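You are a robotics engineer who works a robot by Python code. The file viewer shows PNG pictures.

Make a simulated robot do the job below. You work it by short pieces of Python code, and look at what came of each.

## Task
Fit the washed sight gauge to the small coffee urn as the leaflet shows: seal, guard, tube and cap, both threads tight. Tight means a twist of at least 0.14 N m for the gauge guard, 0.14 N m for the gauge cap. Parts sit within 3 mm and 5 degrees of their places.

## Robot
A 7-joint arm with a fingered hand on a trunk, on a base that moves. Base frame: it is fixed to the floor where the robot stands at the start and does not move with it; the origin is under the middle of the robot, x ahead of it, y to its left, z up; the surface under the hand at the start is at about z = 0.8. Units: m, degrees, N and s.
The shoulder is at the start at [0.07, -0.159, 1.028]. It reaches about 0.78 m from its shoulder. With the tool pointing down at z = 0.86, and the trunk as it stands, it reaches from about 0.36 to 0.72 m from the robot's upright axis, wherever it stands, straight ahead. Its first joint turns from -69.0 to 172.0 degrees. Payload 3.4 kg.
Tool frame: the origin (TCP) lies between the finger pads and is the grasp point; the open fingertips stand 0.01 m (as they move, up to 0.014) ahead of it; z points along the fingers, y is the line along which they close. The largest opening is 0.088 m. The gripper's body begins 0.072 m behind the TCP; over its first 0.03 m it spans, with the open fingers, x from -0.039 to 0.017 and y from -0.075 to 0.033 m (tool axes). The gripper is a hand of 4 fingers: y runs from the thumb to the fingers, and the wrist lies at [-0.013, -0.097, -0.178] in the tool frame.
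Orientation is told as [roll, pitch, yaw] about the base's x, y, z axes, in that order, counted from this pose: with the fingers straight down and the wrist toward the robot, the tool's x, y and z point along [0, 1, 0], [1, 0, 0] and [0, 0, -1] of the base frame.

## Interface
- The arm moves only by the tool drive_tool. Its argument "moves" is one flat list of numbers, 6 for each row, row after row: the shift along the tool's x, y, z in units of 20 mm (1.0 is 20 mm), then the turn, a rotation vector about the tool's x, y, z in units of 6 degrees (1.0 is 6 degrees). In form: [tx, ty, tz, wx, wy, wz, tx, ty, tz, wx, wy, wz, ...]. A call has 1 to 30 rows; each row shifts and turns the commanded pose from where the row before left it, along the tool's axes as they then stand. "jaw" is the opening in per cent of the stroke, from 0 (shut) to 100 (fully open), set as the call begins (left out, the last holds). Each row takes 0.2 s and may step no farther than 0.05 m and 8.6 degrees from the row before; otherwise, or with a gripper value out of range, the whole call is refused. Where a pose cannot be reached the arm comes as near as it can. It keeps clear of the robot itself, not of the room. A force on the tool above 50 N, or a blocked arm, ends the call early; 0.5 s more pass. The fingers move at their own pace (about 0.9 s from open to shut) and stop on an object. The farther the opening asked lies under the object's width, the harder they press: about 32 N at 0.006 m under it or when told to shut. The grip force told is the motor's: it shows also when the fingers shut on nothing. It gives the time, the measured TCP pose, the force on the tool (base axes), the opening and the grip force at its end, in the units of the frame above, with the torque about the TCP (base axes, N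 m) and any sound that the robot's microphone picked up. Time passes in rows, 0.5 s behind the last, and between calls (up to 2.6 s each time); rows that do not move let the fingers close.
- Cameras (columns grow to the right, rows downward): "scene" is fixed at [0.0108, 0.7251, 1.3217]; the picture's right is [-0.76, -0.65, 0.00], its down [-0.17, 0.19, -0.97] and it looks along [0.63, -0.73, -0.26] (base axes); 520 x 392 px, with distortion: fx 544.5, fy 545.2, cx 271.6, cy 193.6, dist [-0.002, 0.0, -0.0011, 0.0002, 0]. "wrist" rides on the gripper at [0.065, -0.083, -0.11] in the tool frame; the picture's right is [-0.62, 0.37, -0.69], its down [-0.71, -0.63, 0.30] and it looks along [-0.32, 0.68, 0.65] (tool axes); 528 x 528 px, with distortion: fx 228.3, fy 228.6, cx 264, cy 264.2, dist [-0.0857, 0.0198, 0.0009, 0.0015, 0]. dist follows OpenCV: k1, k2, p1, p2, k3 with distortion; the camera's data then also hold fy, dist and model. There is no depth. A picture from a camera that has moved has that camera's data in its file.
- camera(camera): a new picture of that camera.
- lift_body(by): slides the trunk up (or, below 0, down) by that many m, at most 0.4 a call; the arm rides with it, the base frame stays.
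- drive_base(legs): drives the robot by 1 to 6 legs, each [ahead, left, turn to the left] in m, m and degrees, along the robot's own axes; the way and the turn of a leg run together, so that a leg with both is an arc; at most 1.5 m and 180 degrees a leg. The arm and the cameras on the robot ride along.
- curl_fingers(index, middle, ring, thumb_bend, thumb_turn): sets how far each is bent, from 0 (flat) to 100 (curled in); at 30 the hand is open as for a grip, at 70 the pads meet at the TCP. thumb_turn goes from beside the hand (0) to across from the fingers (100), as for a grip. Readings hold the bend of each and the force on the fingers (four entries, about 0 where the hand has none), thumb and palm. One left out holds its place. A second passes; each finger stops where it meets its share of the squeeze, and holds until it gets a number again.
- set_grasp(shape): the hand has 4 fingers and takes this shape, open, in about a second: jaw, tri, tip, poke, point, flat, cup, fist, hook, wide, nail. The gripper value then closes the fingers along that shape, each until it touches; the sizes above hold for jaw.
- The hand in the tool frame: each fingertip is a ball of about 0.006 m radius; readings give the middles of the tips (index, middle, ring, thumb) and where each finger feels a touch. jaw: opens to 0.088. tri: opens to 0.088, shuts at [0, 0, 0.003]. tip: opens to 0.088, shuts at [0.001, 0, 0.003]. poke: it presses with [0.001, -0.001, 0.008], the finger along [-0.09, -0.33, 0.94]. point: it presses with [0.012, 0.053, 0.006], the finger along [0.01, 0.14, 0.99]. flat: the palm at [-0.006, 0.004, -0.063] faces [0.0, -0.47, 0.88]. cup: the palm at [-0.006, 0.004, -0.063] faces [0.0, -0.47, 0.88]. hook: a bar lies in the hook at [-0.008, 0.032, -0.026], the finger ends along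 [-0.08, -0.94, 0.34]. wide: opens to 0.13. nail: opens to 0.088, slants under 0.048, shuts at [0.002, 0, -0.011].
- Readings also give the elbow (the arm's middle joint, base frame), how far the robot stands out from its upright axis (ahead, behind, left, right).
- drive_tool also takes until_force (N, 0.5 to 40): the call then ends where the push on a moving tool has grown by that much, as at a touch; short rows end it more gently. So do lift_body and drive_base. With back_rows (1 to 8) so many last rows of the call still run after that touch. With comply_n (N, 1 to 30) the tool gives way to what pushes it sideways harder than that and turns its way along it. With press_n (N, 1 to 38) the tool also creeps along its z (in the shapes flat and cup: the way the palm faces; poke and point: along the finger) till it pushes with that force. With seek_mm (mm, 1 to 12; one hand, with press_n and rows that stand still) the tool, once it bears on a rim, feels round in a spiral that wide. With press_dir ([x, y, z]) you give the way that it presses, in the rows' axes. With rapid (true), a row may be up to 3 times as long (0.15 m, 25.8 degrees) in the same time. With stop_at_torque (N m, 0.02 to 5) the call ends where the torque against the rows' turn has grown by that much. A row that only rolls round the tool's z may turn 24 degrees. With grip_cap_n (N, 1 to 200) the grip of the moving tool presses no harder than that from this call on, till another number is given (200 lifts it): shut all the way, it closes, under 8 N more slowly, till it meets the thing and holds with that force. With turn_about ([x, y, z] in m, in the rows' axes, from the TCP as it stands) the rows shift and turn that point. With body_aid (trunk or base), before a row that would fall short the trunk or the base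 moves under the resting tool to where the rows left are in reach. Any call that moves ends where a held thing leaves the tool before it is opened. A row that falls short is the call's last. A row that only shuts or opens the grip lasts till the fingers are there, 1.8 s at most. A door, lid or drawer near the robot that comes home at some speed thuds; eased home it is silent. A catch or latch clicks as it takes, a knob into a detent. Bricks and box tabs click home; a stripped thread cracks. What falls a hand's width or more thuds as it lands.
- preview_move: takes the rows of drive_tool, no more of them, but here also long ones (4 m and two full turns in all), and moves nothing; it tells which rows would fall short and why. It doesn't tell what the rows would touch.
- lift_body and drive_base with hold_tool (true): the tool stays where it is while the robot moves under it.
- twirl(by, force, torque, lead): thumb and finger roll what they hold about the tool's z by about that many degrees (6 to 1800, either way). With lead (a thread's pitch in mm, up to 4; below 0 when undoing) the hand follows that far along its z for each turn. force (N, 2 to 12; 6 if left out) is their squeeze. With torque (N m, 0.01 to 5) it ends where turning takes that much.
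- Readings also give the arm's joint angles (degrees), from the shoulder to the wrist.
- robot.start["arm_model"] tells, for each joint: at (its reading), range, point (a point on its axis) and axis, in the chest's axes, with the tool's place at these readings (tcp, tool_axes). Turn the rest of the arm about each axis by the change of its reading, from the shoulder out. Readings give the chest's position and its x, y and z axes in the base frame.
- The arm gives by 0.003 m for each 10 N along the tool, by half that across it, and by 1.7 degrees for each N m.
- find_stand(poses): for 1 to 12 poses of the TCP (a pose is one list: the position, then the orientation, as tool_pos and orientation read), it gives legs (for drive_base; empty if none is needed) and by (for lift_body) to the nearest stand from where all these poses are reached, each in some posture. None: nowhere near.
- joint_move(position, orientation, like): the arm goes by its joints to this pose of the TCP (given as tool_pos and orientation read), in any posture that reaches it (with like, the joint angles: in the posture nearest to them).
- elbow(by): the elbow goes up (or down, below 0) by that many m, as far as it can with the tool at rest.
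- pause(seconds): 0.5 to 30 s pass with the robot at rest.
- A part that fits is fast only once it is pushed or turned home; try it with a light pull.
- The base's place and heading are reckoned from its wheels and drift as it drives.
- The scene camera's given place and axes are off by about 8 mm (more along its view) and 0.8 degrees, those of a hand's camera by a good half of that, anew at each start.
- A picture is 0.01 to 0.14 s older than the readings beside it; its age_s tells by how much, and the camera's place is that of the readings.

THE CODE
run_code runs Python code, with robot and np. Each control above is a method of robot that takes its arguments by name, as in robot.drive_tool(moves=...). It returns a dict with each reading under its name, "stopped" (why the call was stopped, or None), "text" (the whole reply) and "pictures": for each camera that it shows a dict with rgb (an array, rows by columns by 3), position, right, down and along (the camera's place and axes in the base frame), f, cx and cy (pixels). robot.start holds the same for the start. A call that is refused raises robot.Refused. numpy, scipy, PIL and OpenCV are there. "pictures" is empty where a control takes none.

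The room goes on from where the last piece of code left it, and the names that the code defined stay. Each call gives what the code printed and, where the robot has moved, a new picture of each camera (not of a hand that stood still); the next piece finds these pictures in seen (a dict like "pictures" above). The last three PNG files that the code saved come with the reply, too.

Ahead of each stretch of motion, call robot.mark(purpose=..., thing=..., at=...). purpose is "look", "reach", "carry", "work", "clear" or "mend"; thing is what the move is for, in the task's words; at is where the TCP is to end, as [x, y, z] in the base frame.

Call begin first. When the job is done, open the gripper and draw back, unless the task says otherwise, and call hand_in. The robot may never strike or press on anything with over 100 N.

Request:
begin()

```text
The code runs in /workdir/runs/start0.
time_s: 0.0
tool_pos: [0.4444, 0.1124, 1.2725]
orientation: [0.0, 0.1, -0.1]
contact_force: [-0.3, 0.3, 0.5]
moment: [-0.03, 0.0, -0.02]
grip_width: 0.0878
grasp_force: 0.2
shape: jaw
bend: [30.0, 30.0, 30.0, 30.0, 97.0]
finger forces: [0.0, 0.0, 0.1, 0.0, 0.0, 0.1]
fingertips: [[0.0051, 0.0487, 0.0018], [-0.0088, 0.0495, 0.0023], [-0.0225, 0.0498, -0.0002], [0.0002, -0.0507, 0.0006]]
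joint angles: [147.8, -13.0, 87.1, 28.0, 106.4, 104.3, -137.5]
elbow: [0.2092, -0.0671, 1.25]
trunk travel left (down, up): [-0.65, 0.19]
robot x, y, heading: [0.0012, 0.0003, -0.0]
stands out: [0.507, 0.225, 0.225, 0.225]
chest position: [0.0, 0.0, 1.0273]
chest axes: [[1.0, 0.0, -0.0004], [0.0, 1.0, 0.0002], [0.0004, -0.0002, 1.0]]
at 0 s; pictures: scene, wrist
```

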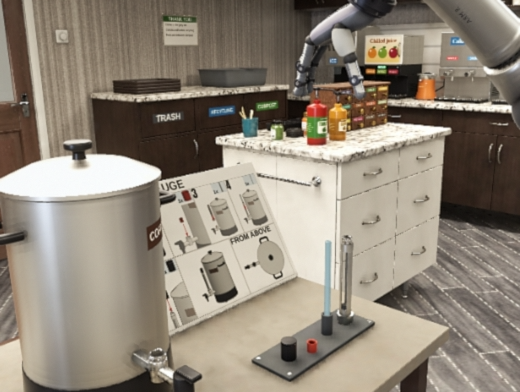

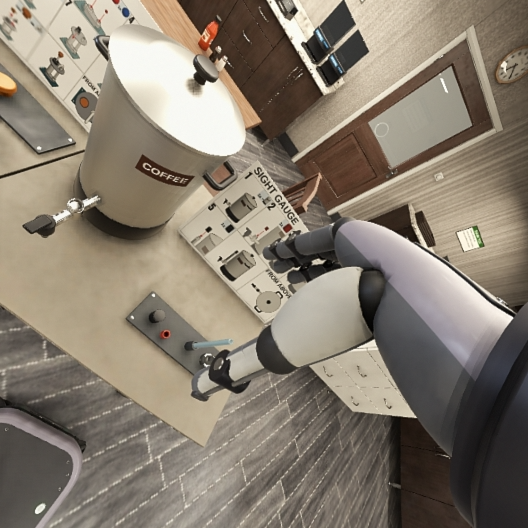

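```python
import numpy as np, cv2
from PIL import Image
print(robot.start.keys())
print(robot.start['arm_model'])
P=robot.start['pictures']
for k,v in P.items():
    print(k,{a:(b if a!='rgb' else b.shape) for a,b in v.items()})
def up(im,box,s,name):
    x0,y0,x1,y1=box
    c=cv2.resize(im[y0:y1,x0:x1],None,fx=s,fy=s,interpolation=cv2.INTER_CUBIC)
    Image.fromarray(c).save(name)
up(P['scene']['rgb'],(140,150,320,340),5,'a.png')
up(P['wrist']['rgb'],(160,150,330,330),5,'b.png')
up(P['scene']['rgb'],(110,220,400,392),4,'c.png')
```

```text
dict_keys(['stopped', 'text', 'time_s', 'tool_pos', 'orientation', 'contact_force', 'moment', 'grip_width', 'grasp_force', 'shape', 'bend', 'finger forces', 'fingertips', 'joint angles', 'elbow', 'trunk travel left (down, up)', 'robot x, y, heading', 'stands out', 'chest position', 'chest axes', 'pictures', 'arm_model'])
{'at': [147.77, -12.98, 87.14, 27.97, 106.45, 104.28, -137.48], 'range': [[-66.0, 170.0], [-23.0, 147.0], [-147.0, 147.0], [2.0, 144.0], [-164.0, 164.0], [-115.0, 115.0], [-172.0, 172.0]], 'point': [[0.0696, -0.0919, 0.0003], [0.0696, -0.1586, 0.0003], [0.1132, -0.1397, 0.0695], [0.2127, -0.0679, 0.2248], [0.2611, -0.0282, 0.2999], [0.3451, 0.102, 0.4244], [0.3781, 0.102, 0.3804]], 'axis': [[0.0, -1.0, 0.0002], [0.8461, -0.0001, -0.533], [0.5194, 0.2247, 0.8244], [-0.851, 0.0488, 0.5229], [0.4225, 0.655, 0.6265], [-0.5401, 0.7371, -0.4063], [0.6012, 0.0, -0.7991]], 'slides': [False, False, False, False, False, False, False], 'tcp': [0.4418, 0.1146, 0.2465], 'tool_axes': [[-0.0001, 1.0, 0.0], [1.0, 0.0001, -0.0007], [-0.0007, 0.0, -1.0]]}
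scene {'position': array([0.0108, 0.7251, 1.3217]), 'right': array([-0.7565, -0.654 ,  0.    ]), 'down': array([-0.1675,  0.1937, -0.9667]), 'along': array([ 0.6322, -0.7313, -0.2561]), 'f': 544.5, 'cx': 271.6, 'cy': 193.6, 'fy': 545.2, 'dist': array([-0.002 ,  0.    , -0.0011,  0.0002,  0.    ]), 'model': 'radial', 'age_s': 0.077, 'rgb': (392, 520, 3)}
wrist {'position': array([0.3607, 0.1783, 1.3833]), 'right': array([ 0.3703, -0.6192,  0.6925]), 'down': array([-0.6301, -0.7152, -0.3026]), 'along': array([ 0.6825, -0.3243, -0.655 ]), 'f': 228.3, 'cx': 264.0, 'cy': 264.2, 'fy': 228.6, 'dist': array([-0.0857,  0.0198,  0.0009,  0.0015,  0.    ]), 'model': 'radial', 'age_s': 0.024, 'rgb': (528, 528, 3)}
at 0 s; pictures: a.png, b.png, c.png
```

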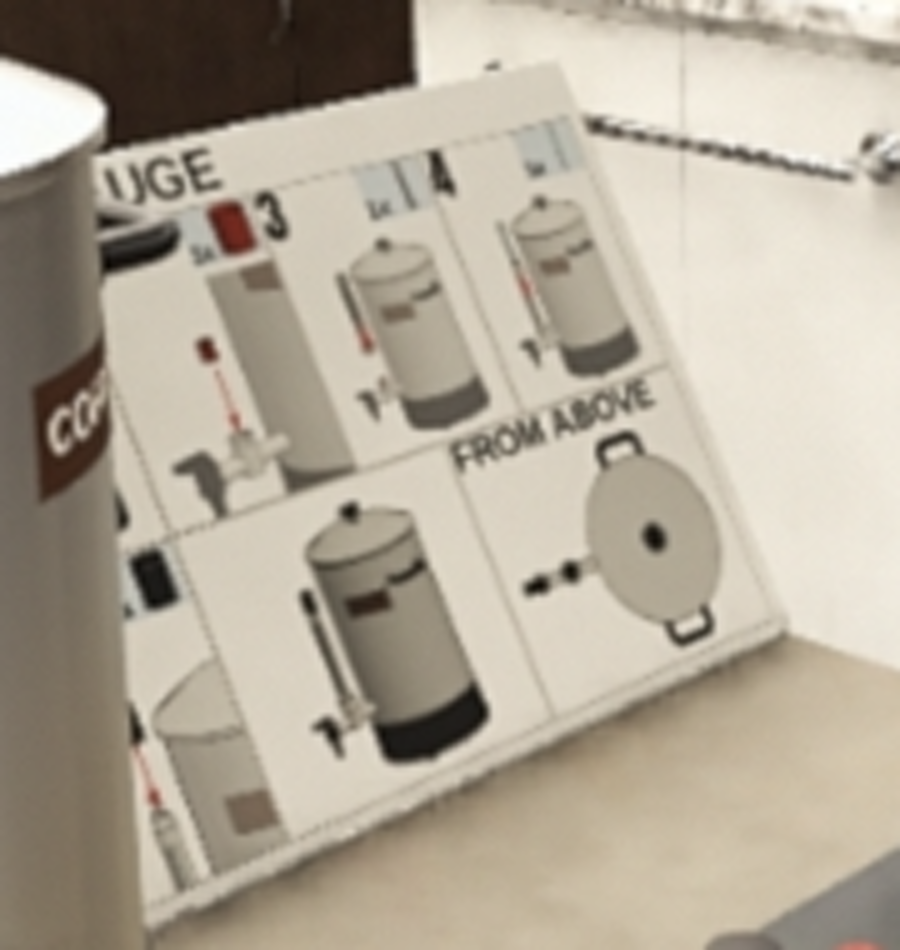

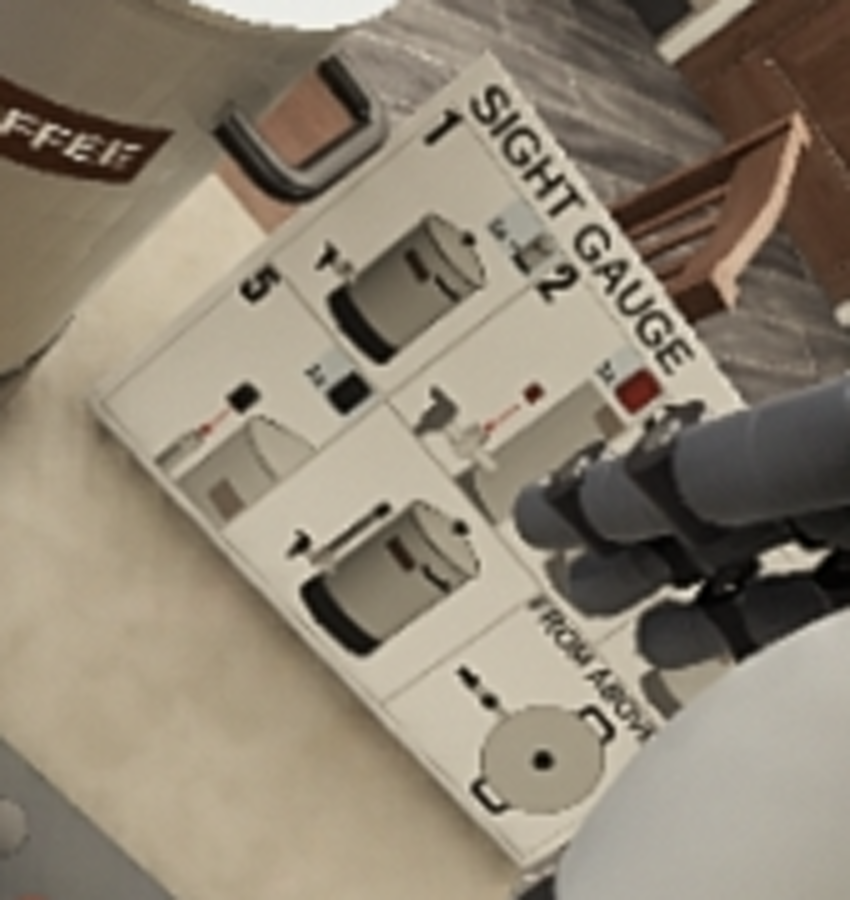

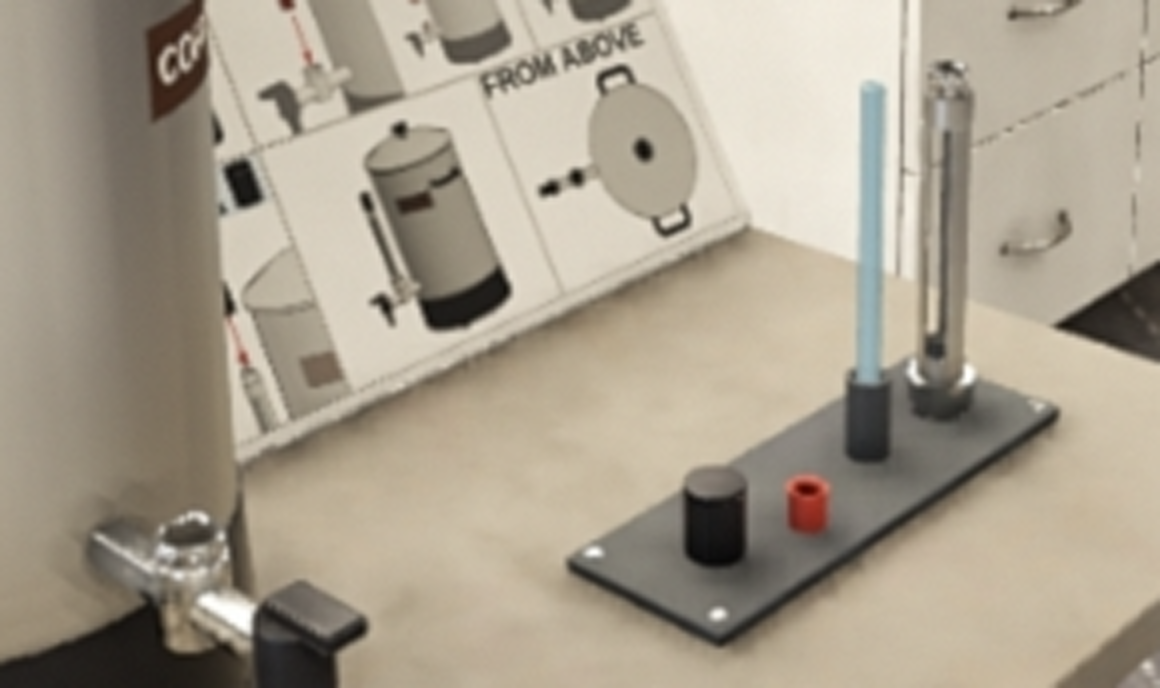

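```python
def grab(cam,n=6):
    ims=[];
    for i in range(n):
        r=robot.camera(camera=cam); p=r['pictures'][cam]; ims.append(p['rgb'].astype(np.float32))
    q=dict(p); q['rgb']=np.clip(np.mean(ims,0),0,255).astype(np.uint8); return q
S0=grab('scene'); W0=grab('wrist')
def upg(im,box,s,name,step=10,pts=None):
    x0,y0,x1,y1=box
    c=cv2.resize(im[y0:y1,x0:x1],None,fx=s,fy=s,interpolation=cv2.INTER_CUBIC).copy()
    if step:
      for x in range((x0+step-1)//step*step,x1,step):
        X=int((x-x0+0.5)*s); cv2.line(c,(X,0),(X,8),(255,255,0),1); cv2.putText(c,str(x),(X-12,20),cv2.FONT_HERSHEY_SIMPLEX,0.4,(255,255,0),1)
      for y in range((y0+step-1)//step*step,y1,step):
        Y=int((y-y0+0.5)*s); cv2.line(c,(0,Y),(8,Y),(255,255,0),1); cv2.putText(c,str(y),(10,Y+4),cv2.FONT_HERSHEY_SIMPLEX,0.4,(255,255,0),1)
    if pts is not None:
        for p in pts:
            cv2.drawMarker(c,(int(round((p[0]-x0+0.5)*s-0.5)),int(round((p[1]-y0+0.5)*s-0.5))),(0,255,0),cv2.MARKER_CROSS,7,1)
    Image.fromarray(c).save(name)
upg(W0['rgb'],(110,280,250,410),7,'a.png')
upg(W0['rgb'],(0,150,140,270),7,'b.png')
upg(S0['rgb'],(240,225,385,392),6,'c.png')
```

```text
at 0 s; pictures: a.png, b.png, c.png
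```

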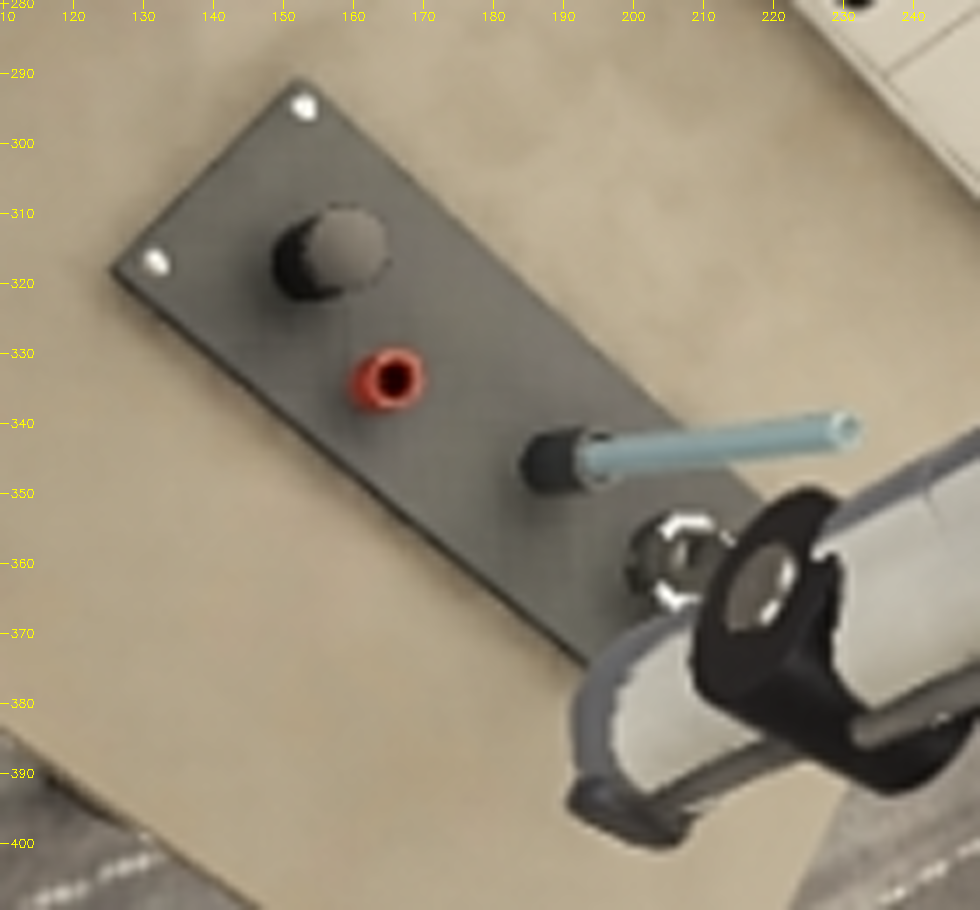

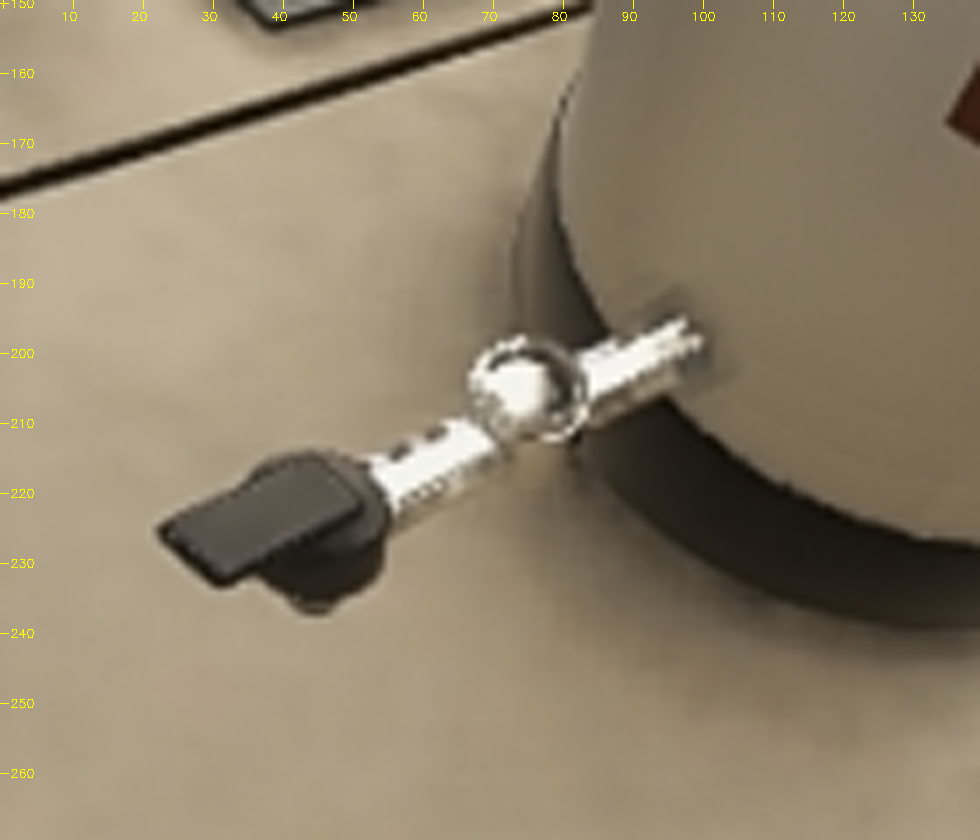

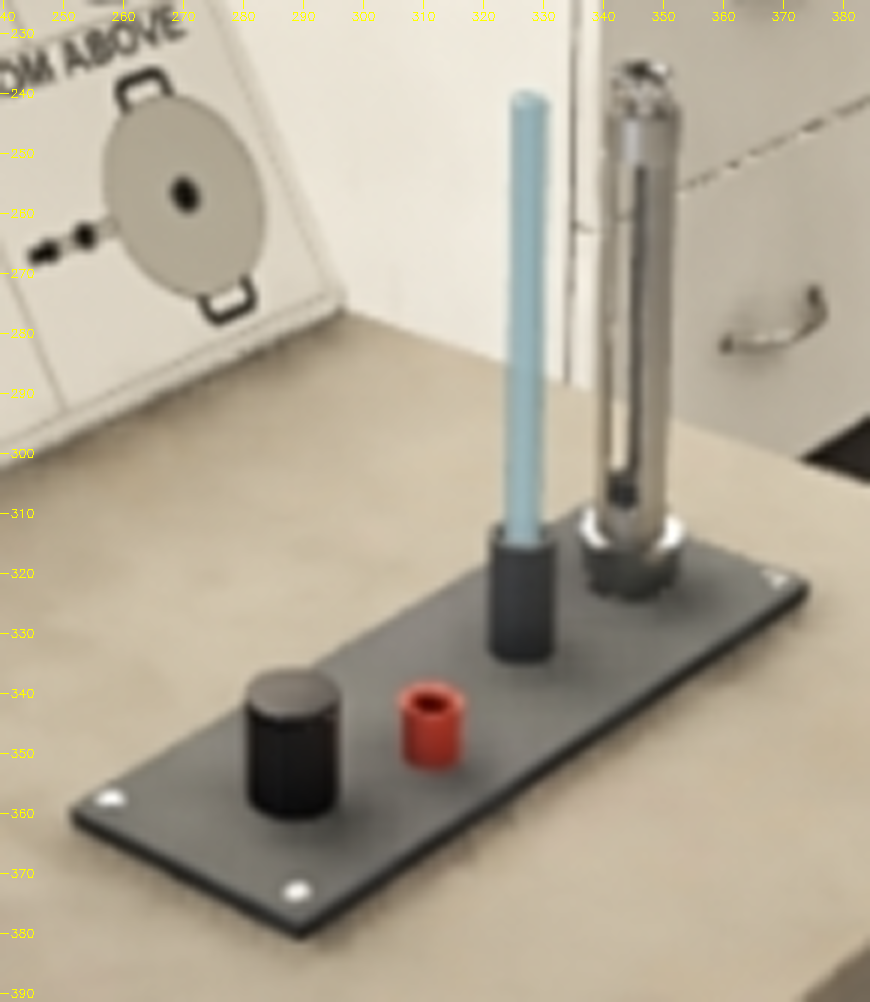

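```python
def Kof(p): return np.array([[p['f'],0,p['cx']],[0,p['fy'],p['cy']],[0,0,1.]])
def Rof(p):
    R=np.array([p['right'],p['down'],p['along']],float); u,_,vt=np.linalg.svd(R); return u@vt
def ray(p,uv):
    n=cv2.undistortPointsIter(np.array([[uv]],float),Kof(p),np.array(p['dist'],float),None,None,(3,100,1e-9))[0,0]
    d=Rof(p).T@np.array([n[0],n[1],1]); return np.array(p['position'],float),d/np.linalg.norm(d)
def proj(p,X):
    X=np.atleast_2d(np.array(X,float)); Xc=(X-p['position'])@Rof(p).T
    return cv2.projectPoints(Xc,np.zeros(3),np.zeros(3),Kof(p),np.array(p['dist'],float))[0][:,0,:]
def tri(*obs):
    A=np.zeros((3,3));b=np.zeros(3);rs=[]
    for p,uv in obs:
        o,d=ray(p,uv);M=np.eye(3)-np.outer(d,d);A+=M;b+=M@o;rs.append((o,M))
    X=np.linalg.solve(A,b); return X,[round(float(np.linalg.norm(M@(X-o)))*1000,1) for o,M in rs]
def onz(p,uv,z):
    o,d=ray(p,uv); return o+d*(z-o[2])/d[2]
np.set_printoptions(precision=4,suppress=True,linewidth=150)
pairs={'screwA':((257.8,357.5),(153.0,294.8)),'screwB':((289.0,373),(131.8,316.9)),'captop':((288.3,340),(159.3,315)),'sealtop':((311.3,341.4),(166,333.7)),'tubetop':((327.7,241),(230,340.8)),'socket':((157.5,352.5),(75,205)),'knob':((77.5,143),(206,66))}
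for k,(a,b) in pairs.items(): print(k,*tri((S0,a),(W0,b)))
upg(S0['rgb'],(120,330,215,392),10,'a.png')
upg(W0['rgb'],(0,0,140,170),6,'b.png')
upg(S0['rgb'],(0,130,180,300),5,'c.png')
```

```text
screwA [0.5812 0.1121 0.8096] [7.1, 7.1]
screwB [0.5108 0.113  0.8089] [6.7, 6.7]
captop [0.5443 0.0736 0.8398] [6.5, 6.5]
sealtop [0.527  0.0297 0.8239] [6.0, 6.0]
tubetop [ 0.5459 -0.0413  0.9877] [5.0, 5.0]
socket [0.5574 0.3352 0.9313] [6.0, 6.0]
knob [0.7163 0.3323 1.2022] [8.8, 8.8]
at 0 s; pictures: a.png, b.png, c.png
```

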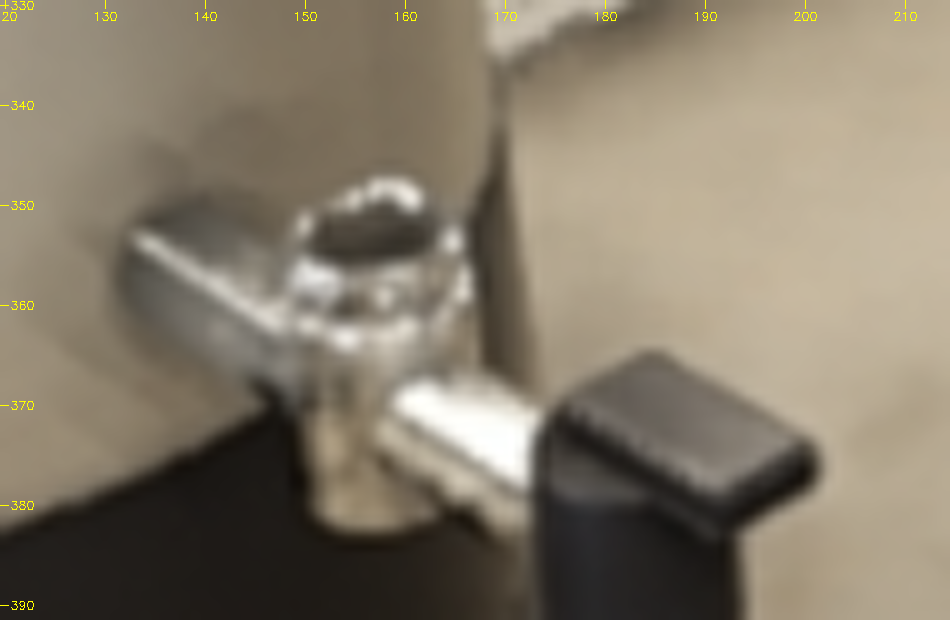

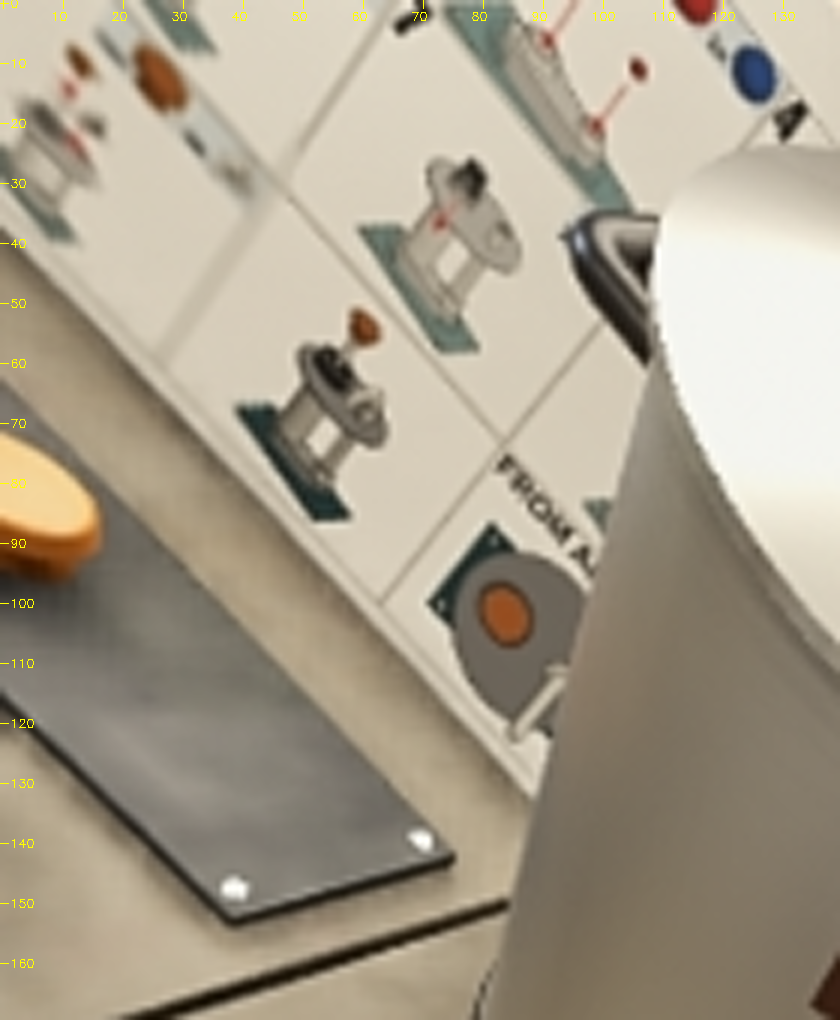

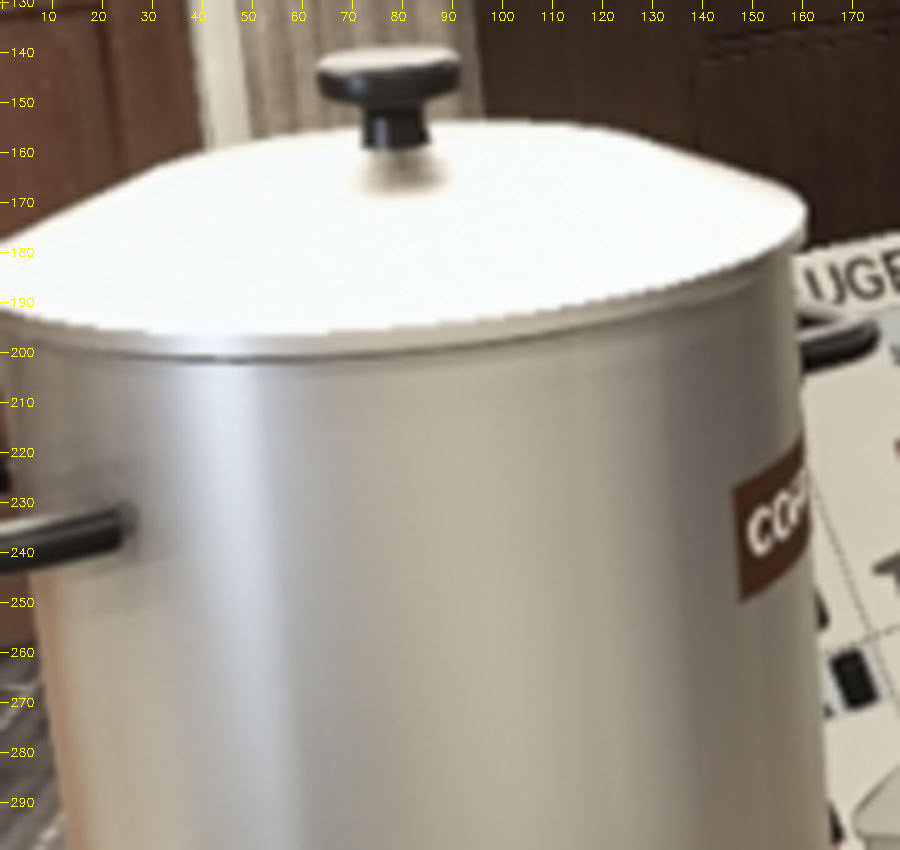

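```python
from scipy.spatial.transform import Rotation as Ro
from scipy.optimize import least_squares
AM=robot.start['arm_model']
R00=np.array([[0,1,0],[1,0,0],[0,0,-1.]]).T
def Rori(o): return Ro.from_euler('xyz',o,degrees=True).as_matrix()@R00
def oriR(R): return Ro.from_matrix(R@R00.T).as_euler('xyz',degrees=True)
AX=np.array(AM['axis']);AX/=np.linalg.norm(AX,axis=1)[:,None];PT=np.array(AM['point']);Q0=np.array(AM['at']);RG=np.array(AM['range'])
def fk(q):
    R=np.eye(3);t=np.zeros(3);pts=[]
    for i in range(7):
        Ri=Ro.from_rotvec(AX[i]*np.radians(q[i]-Q0[i])).as_matrix()
        pts.append(R@PT[i]+t)
        t=t+R@(PT[i]-Ri@PT[i]);R=R@Ri
    return R@np.array(AM['tcp'])+t,R@np.array(AM['tool_axes']).T,np.array(pts)
print(fk(Q0))
# table edges
for uv in [(0,272),(205,445),(237,375),(0,176),(84,151)]: print(uv,onz(W0,uv,0.8))
for uv in [(448,328),(297,276),(380,392)]: print(uv,onz(S0,uv,0.8))
# urn silhouettes in scene
for uv in [(160,200),(163,260),(168,330),(7,250),(13,298),(24,388)]:
    o,d=ray(S0,uv); a=np.arctan2(d[1],d[0]); print(uv,np.degrees(a))
for uv in [(100,85),(90,125),(84,158),(205,170),(180,203)]:
    o,d=ray(W0,uv); a=np.arctan2(d[1],d[0]); print(uv,np.degrees(a))
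upg(S0['rgb'],(270,0,420,120),7,'a.png')
upg(W0['rgb'],(60,10,260,250),4,'b.png')
upg(W0['rgb'],(180,200,400,410),5,'c.png',pts=proj(W0,np.array(robot.start['tool_pos'])+np.array(robot.start['fingertips'])@Rori(robot.start['orientation']).T))
tp=np.array(robot.start['tool_pos'])+np.array(robot.start['fingertips'])@Rori(robot.start['orientation']).T
upg(S0['rgb'],(270,0,420,120),7,'a.png',pts=proj(S0,tp))
```

```text
(array([0.4418, 0.1146, 0.2465]), array([[-0.0001,  1.    , -0.0007],
       [ 1.    ,  0.0001,  0.    ],
       [ 0.    , -0.0007, -1.    ]]), array([[ 0.0696, -0.0919,  0.0003],
       [ 0.0696, -0.1586,  0.0003],
       [ 0.1132, -0.1397,  0.0695],
       [ 0.2127, -0.0679,  0.2248],
       [ 0.2611, -0.0282,  0.2999],
       [ 0.3451,  0.102 ,  0.4244],
       [ 0.3781,  0.102 ,  0.3804]]))
(0, 272) [0.4315 0.3437 0.8   ]
(205, 445) [ 0.3898 -0.2211  0.8   ]
(237, 375) [ 0.5748 -0.2176  0.8   ]
(0, 176) [0.5581 0.4984 0.8   ]
(84, 151) [0.7404 0.4926 0.8   ]
(448, 328) [ 0.3752 -0.2192  0.8   ]
(297, 276) [ 0.7521 -0.2249  0.8   ]
(380, 392) [0.3713 0.0468 0.8   ]
(160, 200) -37.14647074859178
(163, 260) -37.11472423674515
(168, 330) -37.24142862252559
(7, 250) -21.797062603160906
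(13, 298) -21.75953585764694
(24, 388) -21.657258317197467
(100, 85) 39.771753754519395
(90, 125) 39.721410729409556
(84, 158) 39.20572342783669
(205, 170) 9.407481478537788
(180, 203) 8.233001079305257
at 0 s; pictures: b.png, c.png, a.png
```

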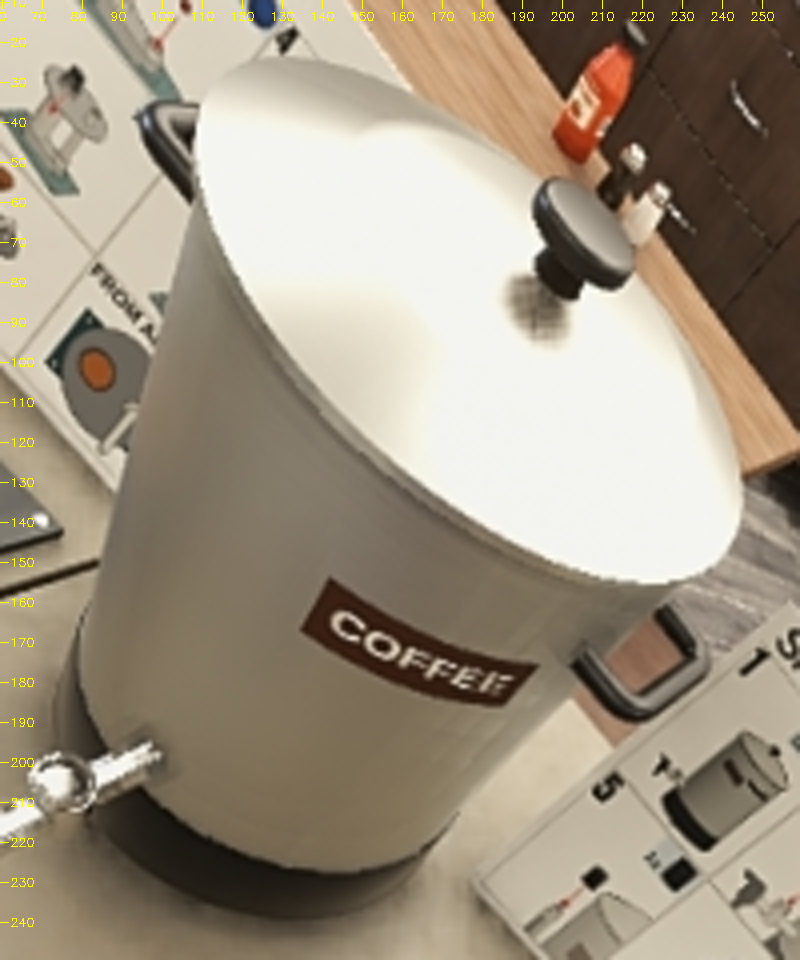

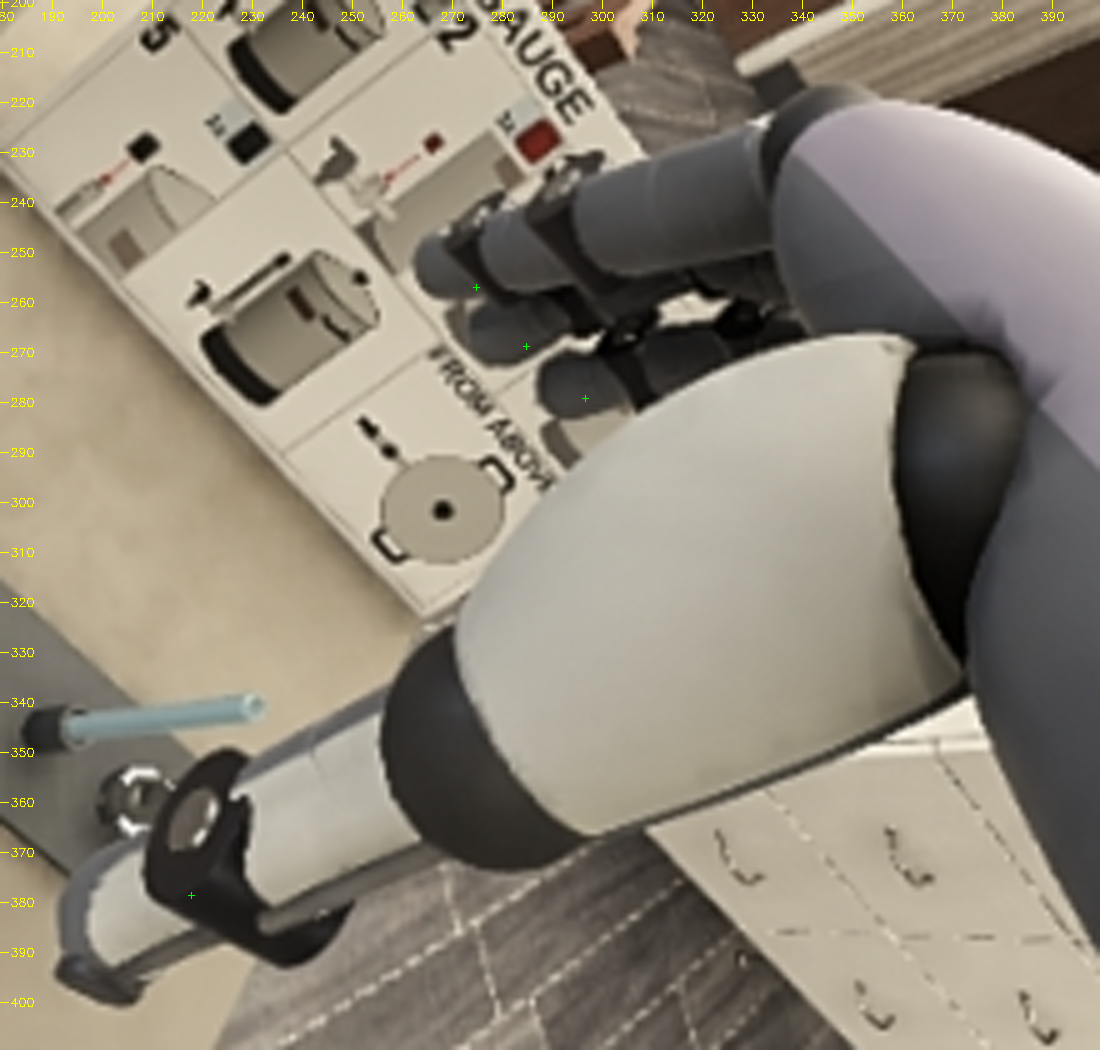

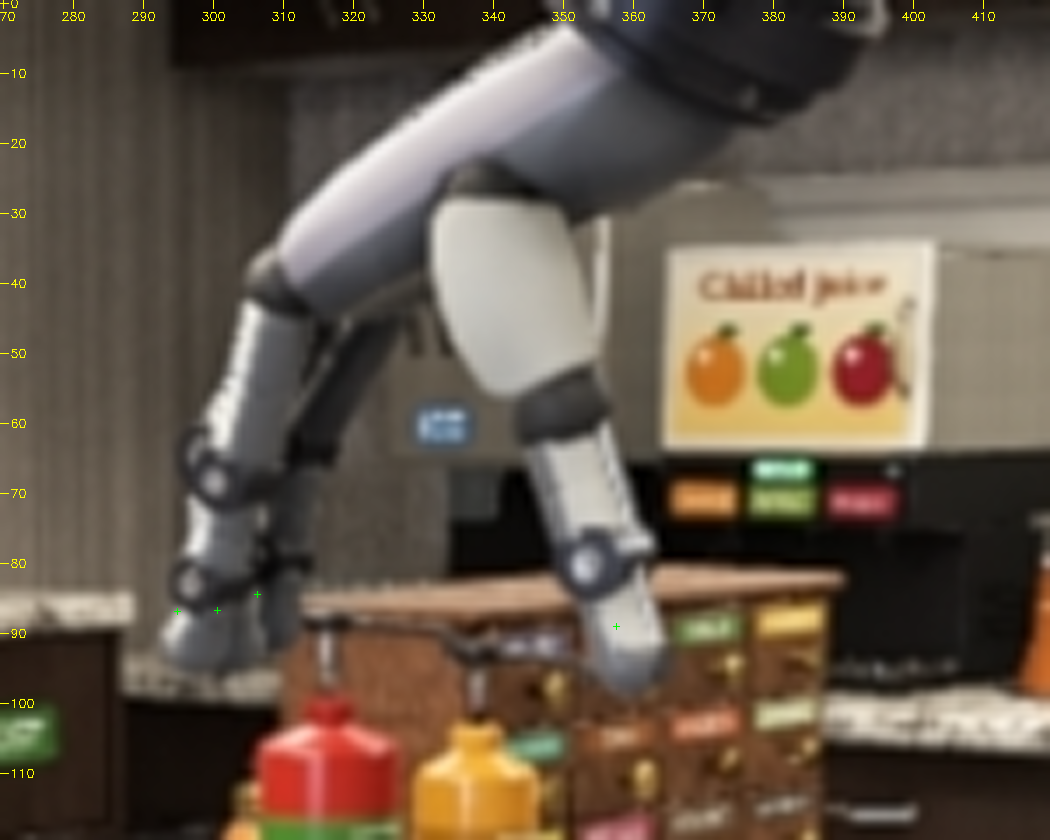

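```python
def ik(pos,R,base,zc,q0=None,tries=1):
    bx,by,h=base; Rb=Ro.from_euler('z',h,degrees=True).as_matrix()
    p=Rb.T@(np.array(pos)-[bx,by,zc]); Rt=Rb.T@R
    mid=RG.mean(1);half=(RG[:,1]-RG[:,0])/2
    def f(q):
        t,Rq,_=fk(q)
        return np.r_[(t-p)*100,Ro.from_matrix(Rq@Rt.T).as_rotvec()*20,0.05*((q-mid)/half)**3]
    q0=np.array([90,20,60,60,60,60,-90.]) if q0 is None else q0
    s=least_squares(f,np.clip(q0,RG[:,0]+1,RG[:,1]-1),bounds=(RG[:,0],RG[:,1]),x_scale=30,max_nfev=60)
    return s.x,np.linalg.norm(s.fun[:6]),np.min(np.minimum(s.x-RG[:,0],RG[:,1]-s.x))
POS={'seal':([.527,.03,.82],0),'sock':([.557,.335,.945],-60),'gpick':([.545,-.1,.97],0),'gset':([.557,.335,1.09],-60),'gset90':([.557,.335,1.09],-90),'tubehi':([.557,.335,1.28],-60)}
import time
t0=time.time()
for base,zc in [((0.05,0.3,0),1.2),((0.1,0.35,0),1.2),((0.1,0.45,-20),1.2),((0.12,0.4,0),1.2)]:
    print(base,zc); q=Q0
    for k,(p,yaw) in POS.items():
        q,e,m=ik(p,Rori([0,0,yaw]),base,zc,q)
        print('  ',k,q.round(0),round(e,2),round(m))
print(time.time()-t0)
poses=[p+[0,0,y] for p,y in POS.values()]
print(robot.find_stand(poses=poses)['text'])
```

```text
(0.05, 0.3, 0) 1.2
   seal [108.  58.  25. 106.  18.  27. -78.] 0.0 38
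   sock [106.  -2.  55.  81.  88.  87. -40.] 0.0 21
   gpick [ 106.   87.   64.   98.   80.   44. -165.] 0.0 7
   gset [126.  -1.  58.  82. 103.  92. -51.] 0.0 22
   gset90 [121.  -9.  55.  62. 116. 105. -35.] 0.0 10
   tubehi [141.  -6.  60.  56. 114. 107. -76.] 0.0 8
(0.1, 0.35, 0) 1.2
   seal [120.  72.  12. 111.  13.  23. -85.] 0.0 33
   sock [115.   5.  50. 102.  89.  81. -30.] 0.0 28
   gpick [  32.  101.  130.  101.   90.   34. -172.] 0.8 0
   gset [125.  14.  65. 103.  97.  98. -42.] 0.0 17
   gset90 [131.   2.  53.  88. 120.  98. -27.] 0.0 17
   tubehi [150.   8.  60.  81. 117. 105. -68.] 0.0 10
(0.1, 0.45, -20) 1.2
   seal [ 101.   48.   31.   86.   63.    5. -131.] 0.01 41
   sock [107.   3.  59.  98.  76.  83. -44.] 0.0 26
   gpick [120.  30.  -7.  63.  36. -35. -79.] 0.0 50
   gset [150. -11.  41.  99. -58. -61. 115.] 0.0 12
   gset90 [135. -10.  50.  84. -59. -88. 137.] 0.0 13
   tubehi [148.   3.  65.  77. -66. -96.  98.] 0.0 19
(0.12, 0.4, 0) 1.2
   seal [  86.   91.   54.  107.   39.   21. -128.] 0.0 37
   sock [111.  20.  54. 114.  78.  88. -28.] 0.0 27
   gpick [  32.  105.  126.   99.   90.   30. -172.] 2.77 0
   gset [127.  25.  65. 114.  94.  99. -41.] 0.0 16
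   gset90 [136.  11.  49. 101. 119.  95. -26.] 0.0 20
   tubehi [154.  18.  60.  93. 115. 104. -68.] 0.0 11
4.186036586761475
legs: [[0.15, 0.375, 0.0]]
by: 0.1
at 0 s; pictures: scene, wrist
```

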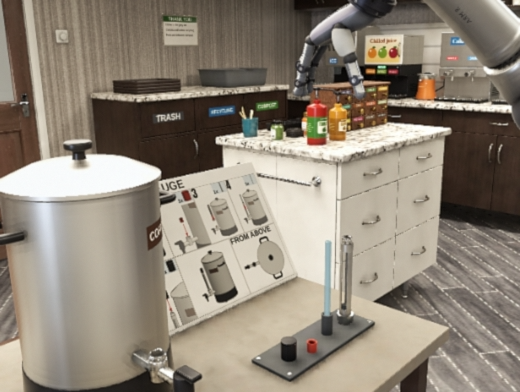

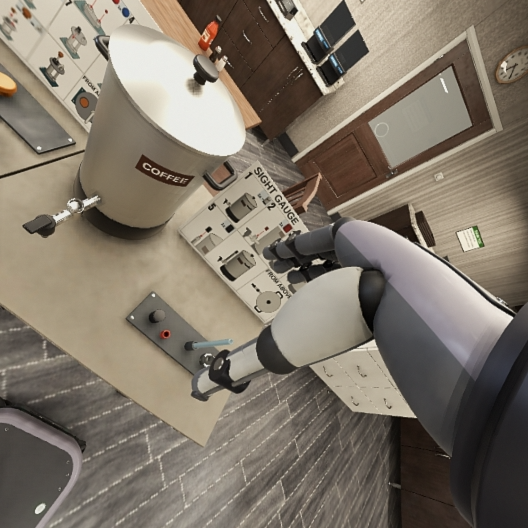

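```python
from scipy.spatial.transform import Slerp
from scipy.interpolate import CubicSpline
ST=dict(robot.start)
def show(r,keys=('stopped','time_s','tool_pos','orientation','contact_force','moment','grip_width','grasp_force','finger forces','fingertips','joint angles','chest position','robot x, y, heading')):
    global ST; ST=r
    for k in keys: print(k,r.get(k))
    ex=[l for l in r['text'].split('\n') if l.split(':')[0] not in r]
    if ex: print('|',ex)
def cur(): return np.array(ST['tool_pos']),Rori(ST['orientation'])
def rows_from(ps,Rs):
    out=[]
    for i in range(1,len(ps)):
        out+=list(Rs[i-1].T@(ps[i]-ps[i-1])/0.02)+list(np.degrees(Ro.from_matrix(Rs[i-1].T@Rs[i]).as_rotvec())/6)
    return [float(x) for x in out]
def path(wps,ori=None,vmax=0.035,wmax=6.5,turn=(0,1),nmin=2,start=None):
    p0,R0=cur() if start is None else start
    P=np.array([p0]+[np.array(w,float) for w in wps])
    R1=R0 if ori is None else Rori(ori)
    # Bezier through control points
    from math import comb
    n=len(P)-1;u=np.linspace(0,1,400)
    C=sum(comb(n,i)*((1-u)**(n-i)*u**i)[:,None]*P[i] for i in range(n+1))
    s=np.r_[0,np.cumsum(np.linalg.norm(np.diff(C,axis=0),axis=1))];L=s[-1]
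    rv=Ro.from_matrix(R0.T@R1).as_rotvec()
    for N in range(nmin,31):
        v=np.minimum(1,np.minimum(np.arange(N)+0.7,N-np.arange(N)-0.3)/min(3,N/2)); f=np.r_[0,np.cumsum(v)]/v.sum()
        ps=np.array([[np.interp(x*L,s,C[:,k]) for k in range(3)] for x in f]) if L>1e-6 else np.array([p0]*(N+1))
        g=np.clip((f-turn[0])/(turn[1]-turn[0]),0,1)
        if np.diff(f).max()*L<=vmax and np.diff(g).max()*np.degrees(np.linalg.norm(rv))<=wmax: break
    Rs=[R0@Ro.from_rotvec(rv*x).as_matrix() for x in g]
    return rows_from(ps,Rs)
VIEWS={}
def snap(name,n=5):
    VIEWS[name]=dict(W=grab('wrist',n),S=grab('scene',n),st={k:v for k,v in ST.items() if k not in('pictures','arm_model')}); return VIEWS[name]
VIEWS['v0']=dict(W=W0,S=S0,st={k:v for k,v in ST.items() if k not in('pictures','arm_model')})
rows=path([[0.505,0.048,1.03]],[0,0,0])
print(len(rows)//6,robot.preview_move(moves=rows)['text'])
robot.mark(purpose='reach',thing='seal',at=[0.527,0.03,0.82])
show(robot.set_grasp(shape='tip'))
show(robot.drive_tool(moves=rows,jaw=50))
v=snap('v1')
```

```text
10 every row is in reach
fingertips at the last pose, as now bent (base frame): [[0.552, 0.055, 1.029], [0.553, 0.041, 1.028], [0.553, 0.027, 1.031], [0.453, 0.05, 1.03]]
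stopped None
time_s 0.9
tool_pos [0.4444, 0.1124, 1.2726]
orientation [0.0, 0.1, -0.1]
contact_force [0.8, 0.0, 0.2]
moment [0.0, 0.02, 0.01]
grip_width 0.0879
grasp_force 0.1
finger forces [0.0, 0.0, 0.0, 0.1, 0.1, 0.0]
fingertips [[0.0001, 0.0494, 0.0018], [-0.0066, -0.0036, -0.0356], [-0.0204, -0.0059, -0.0439], [0.0002, -0.0507, 0.0006]]
joint angles [147.8, -13.0, 87.1, 28.0, 106.4, 104.3, -137.5]
chest position [0.0, 0.0, 1.0273]
robot x, y, heading [0.0012, 0.0003, -0.0]
stopped None
time_s 4.2
tool_pos [0.5037, 0.0503, 1.0308]
orientation [0.1, 0.1, -0.1]
contact_force [0.0, 0.6, -0.7]
moment [0.01, -0.02, -0.04]
grip_width 0.0428
grasp_force 0.2
finger forces [0.1, 0.0, 0.0, 0.0, 0.1, 0.0]
fingertips [[-0.0005, 0.0279, 0.0037], [-0.0067, -0.0029, -0.0402], [-0.0208, -0.0049, -0.0465], [0.0001, -0.0285, 0.0025]]
joint angles [130.8, 19.7, 75.3, 94.7, 92.6, 76.4, -105.8]
chest position [0.0003, -0.0005, 1.0273]
robot x, y, heading [0.0012, 0.0003, -0.0]
at 4 s; pictures: scene, wrist
```

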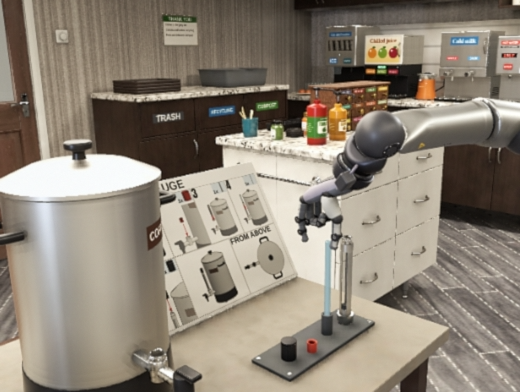

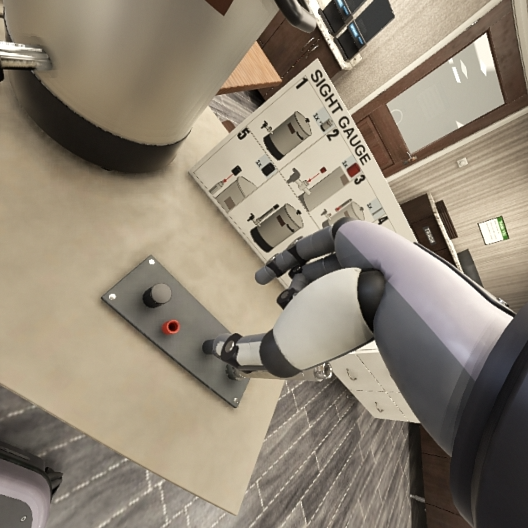

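```python
v=VIEWS['v1']
def tipsw(st): return np.array(st['tool_pos'])+np.array(st['fingertips'])@Rori(st['orientation']).T
upg(v['W']['rgb'],(95,245,295,415),5,'a.png',pts=proj(v['W'],tipsw(v['st'])))
upg(v['S']['rgb'],(280,130,400,270),7,'b.png',pts=proj(v['S'],tipsw(v['st'])))
im=v['W']['rgb']
M=cv2.getRotationMatrix2D((290,170),52,4.2); M[:,2]+=np.array([500-290,420-170])
Image.fromarray(cv2.warpAffine(im,M,(1000,800),flags=cv2.INTER_CUBIC)).save('c.png')
```

```text
at 4 s; pictures: a.png, b.png, c.png
```

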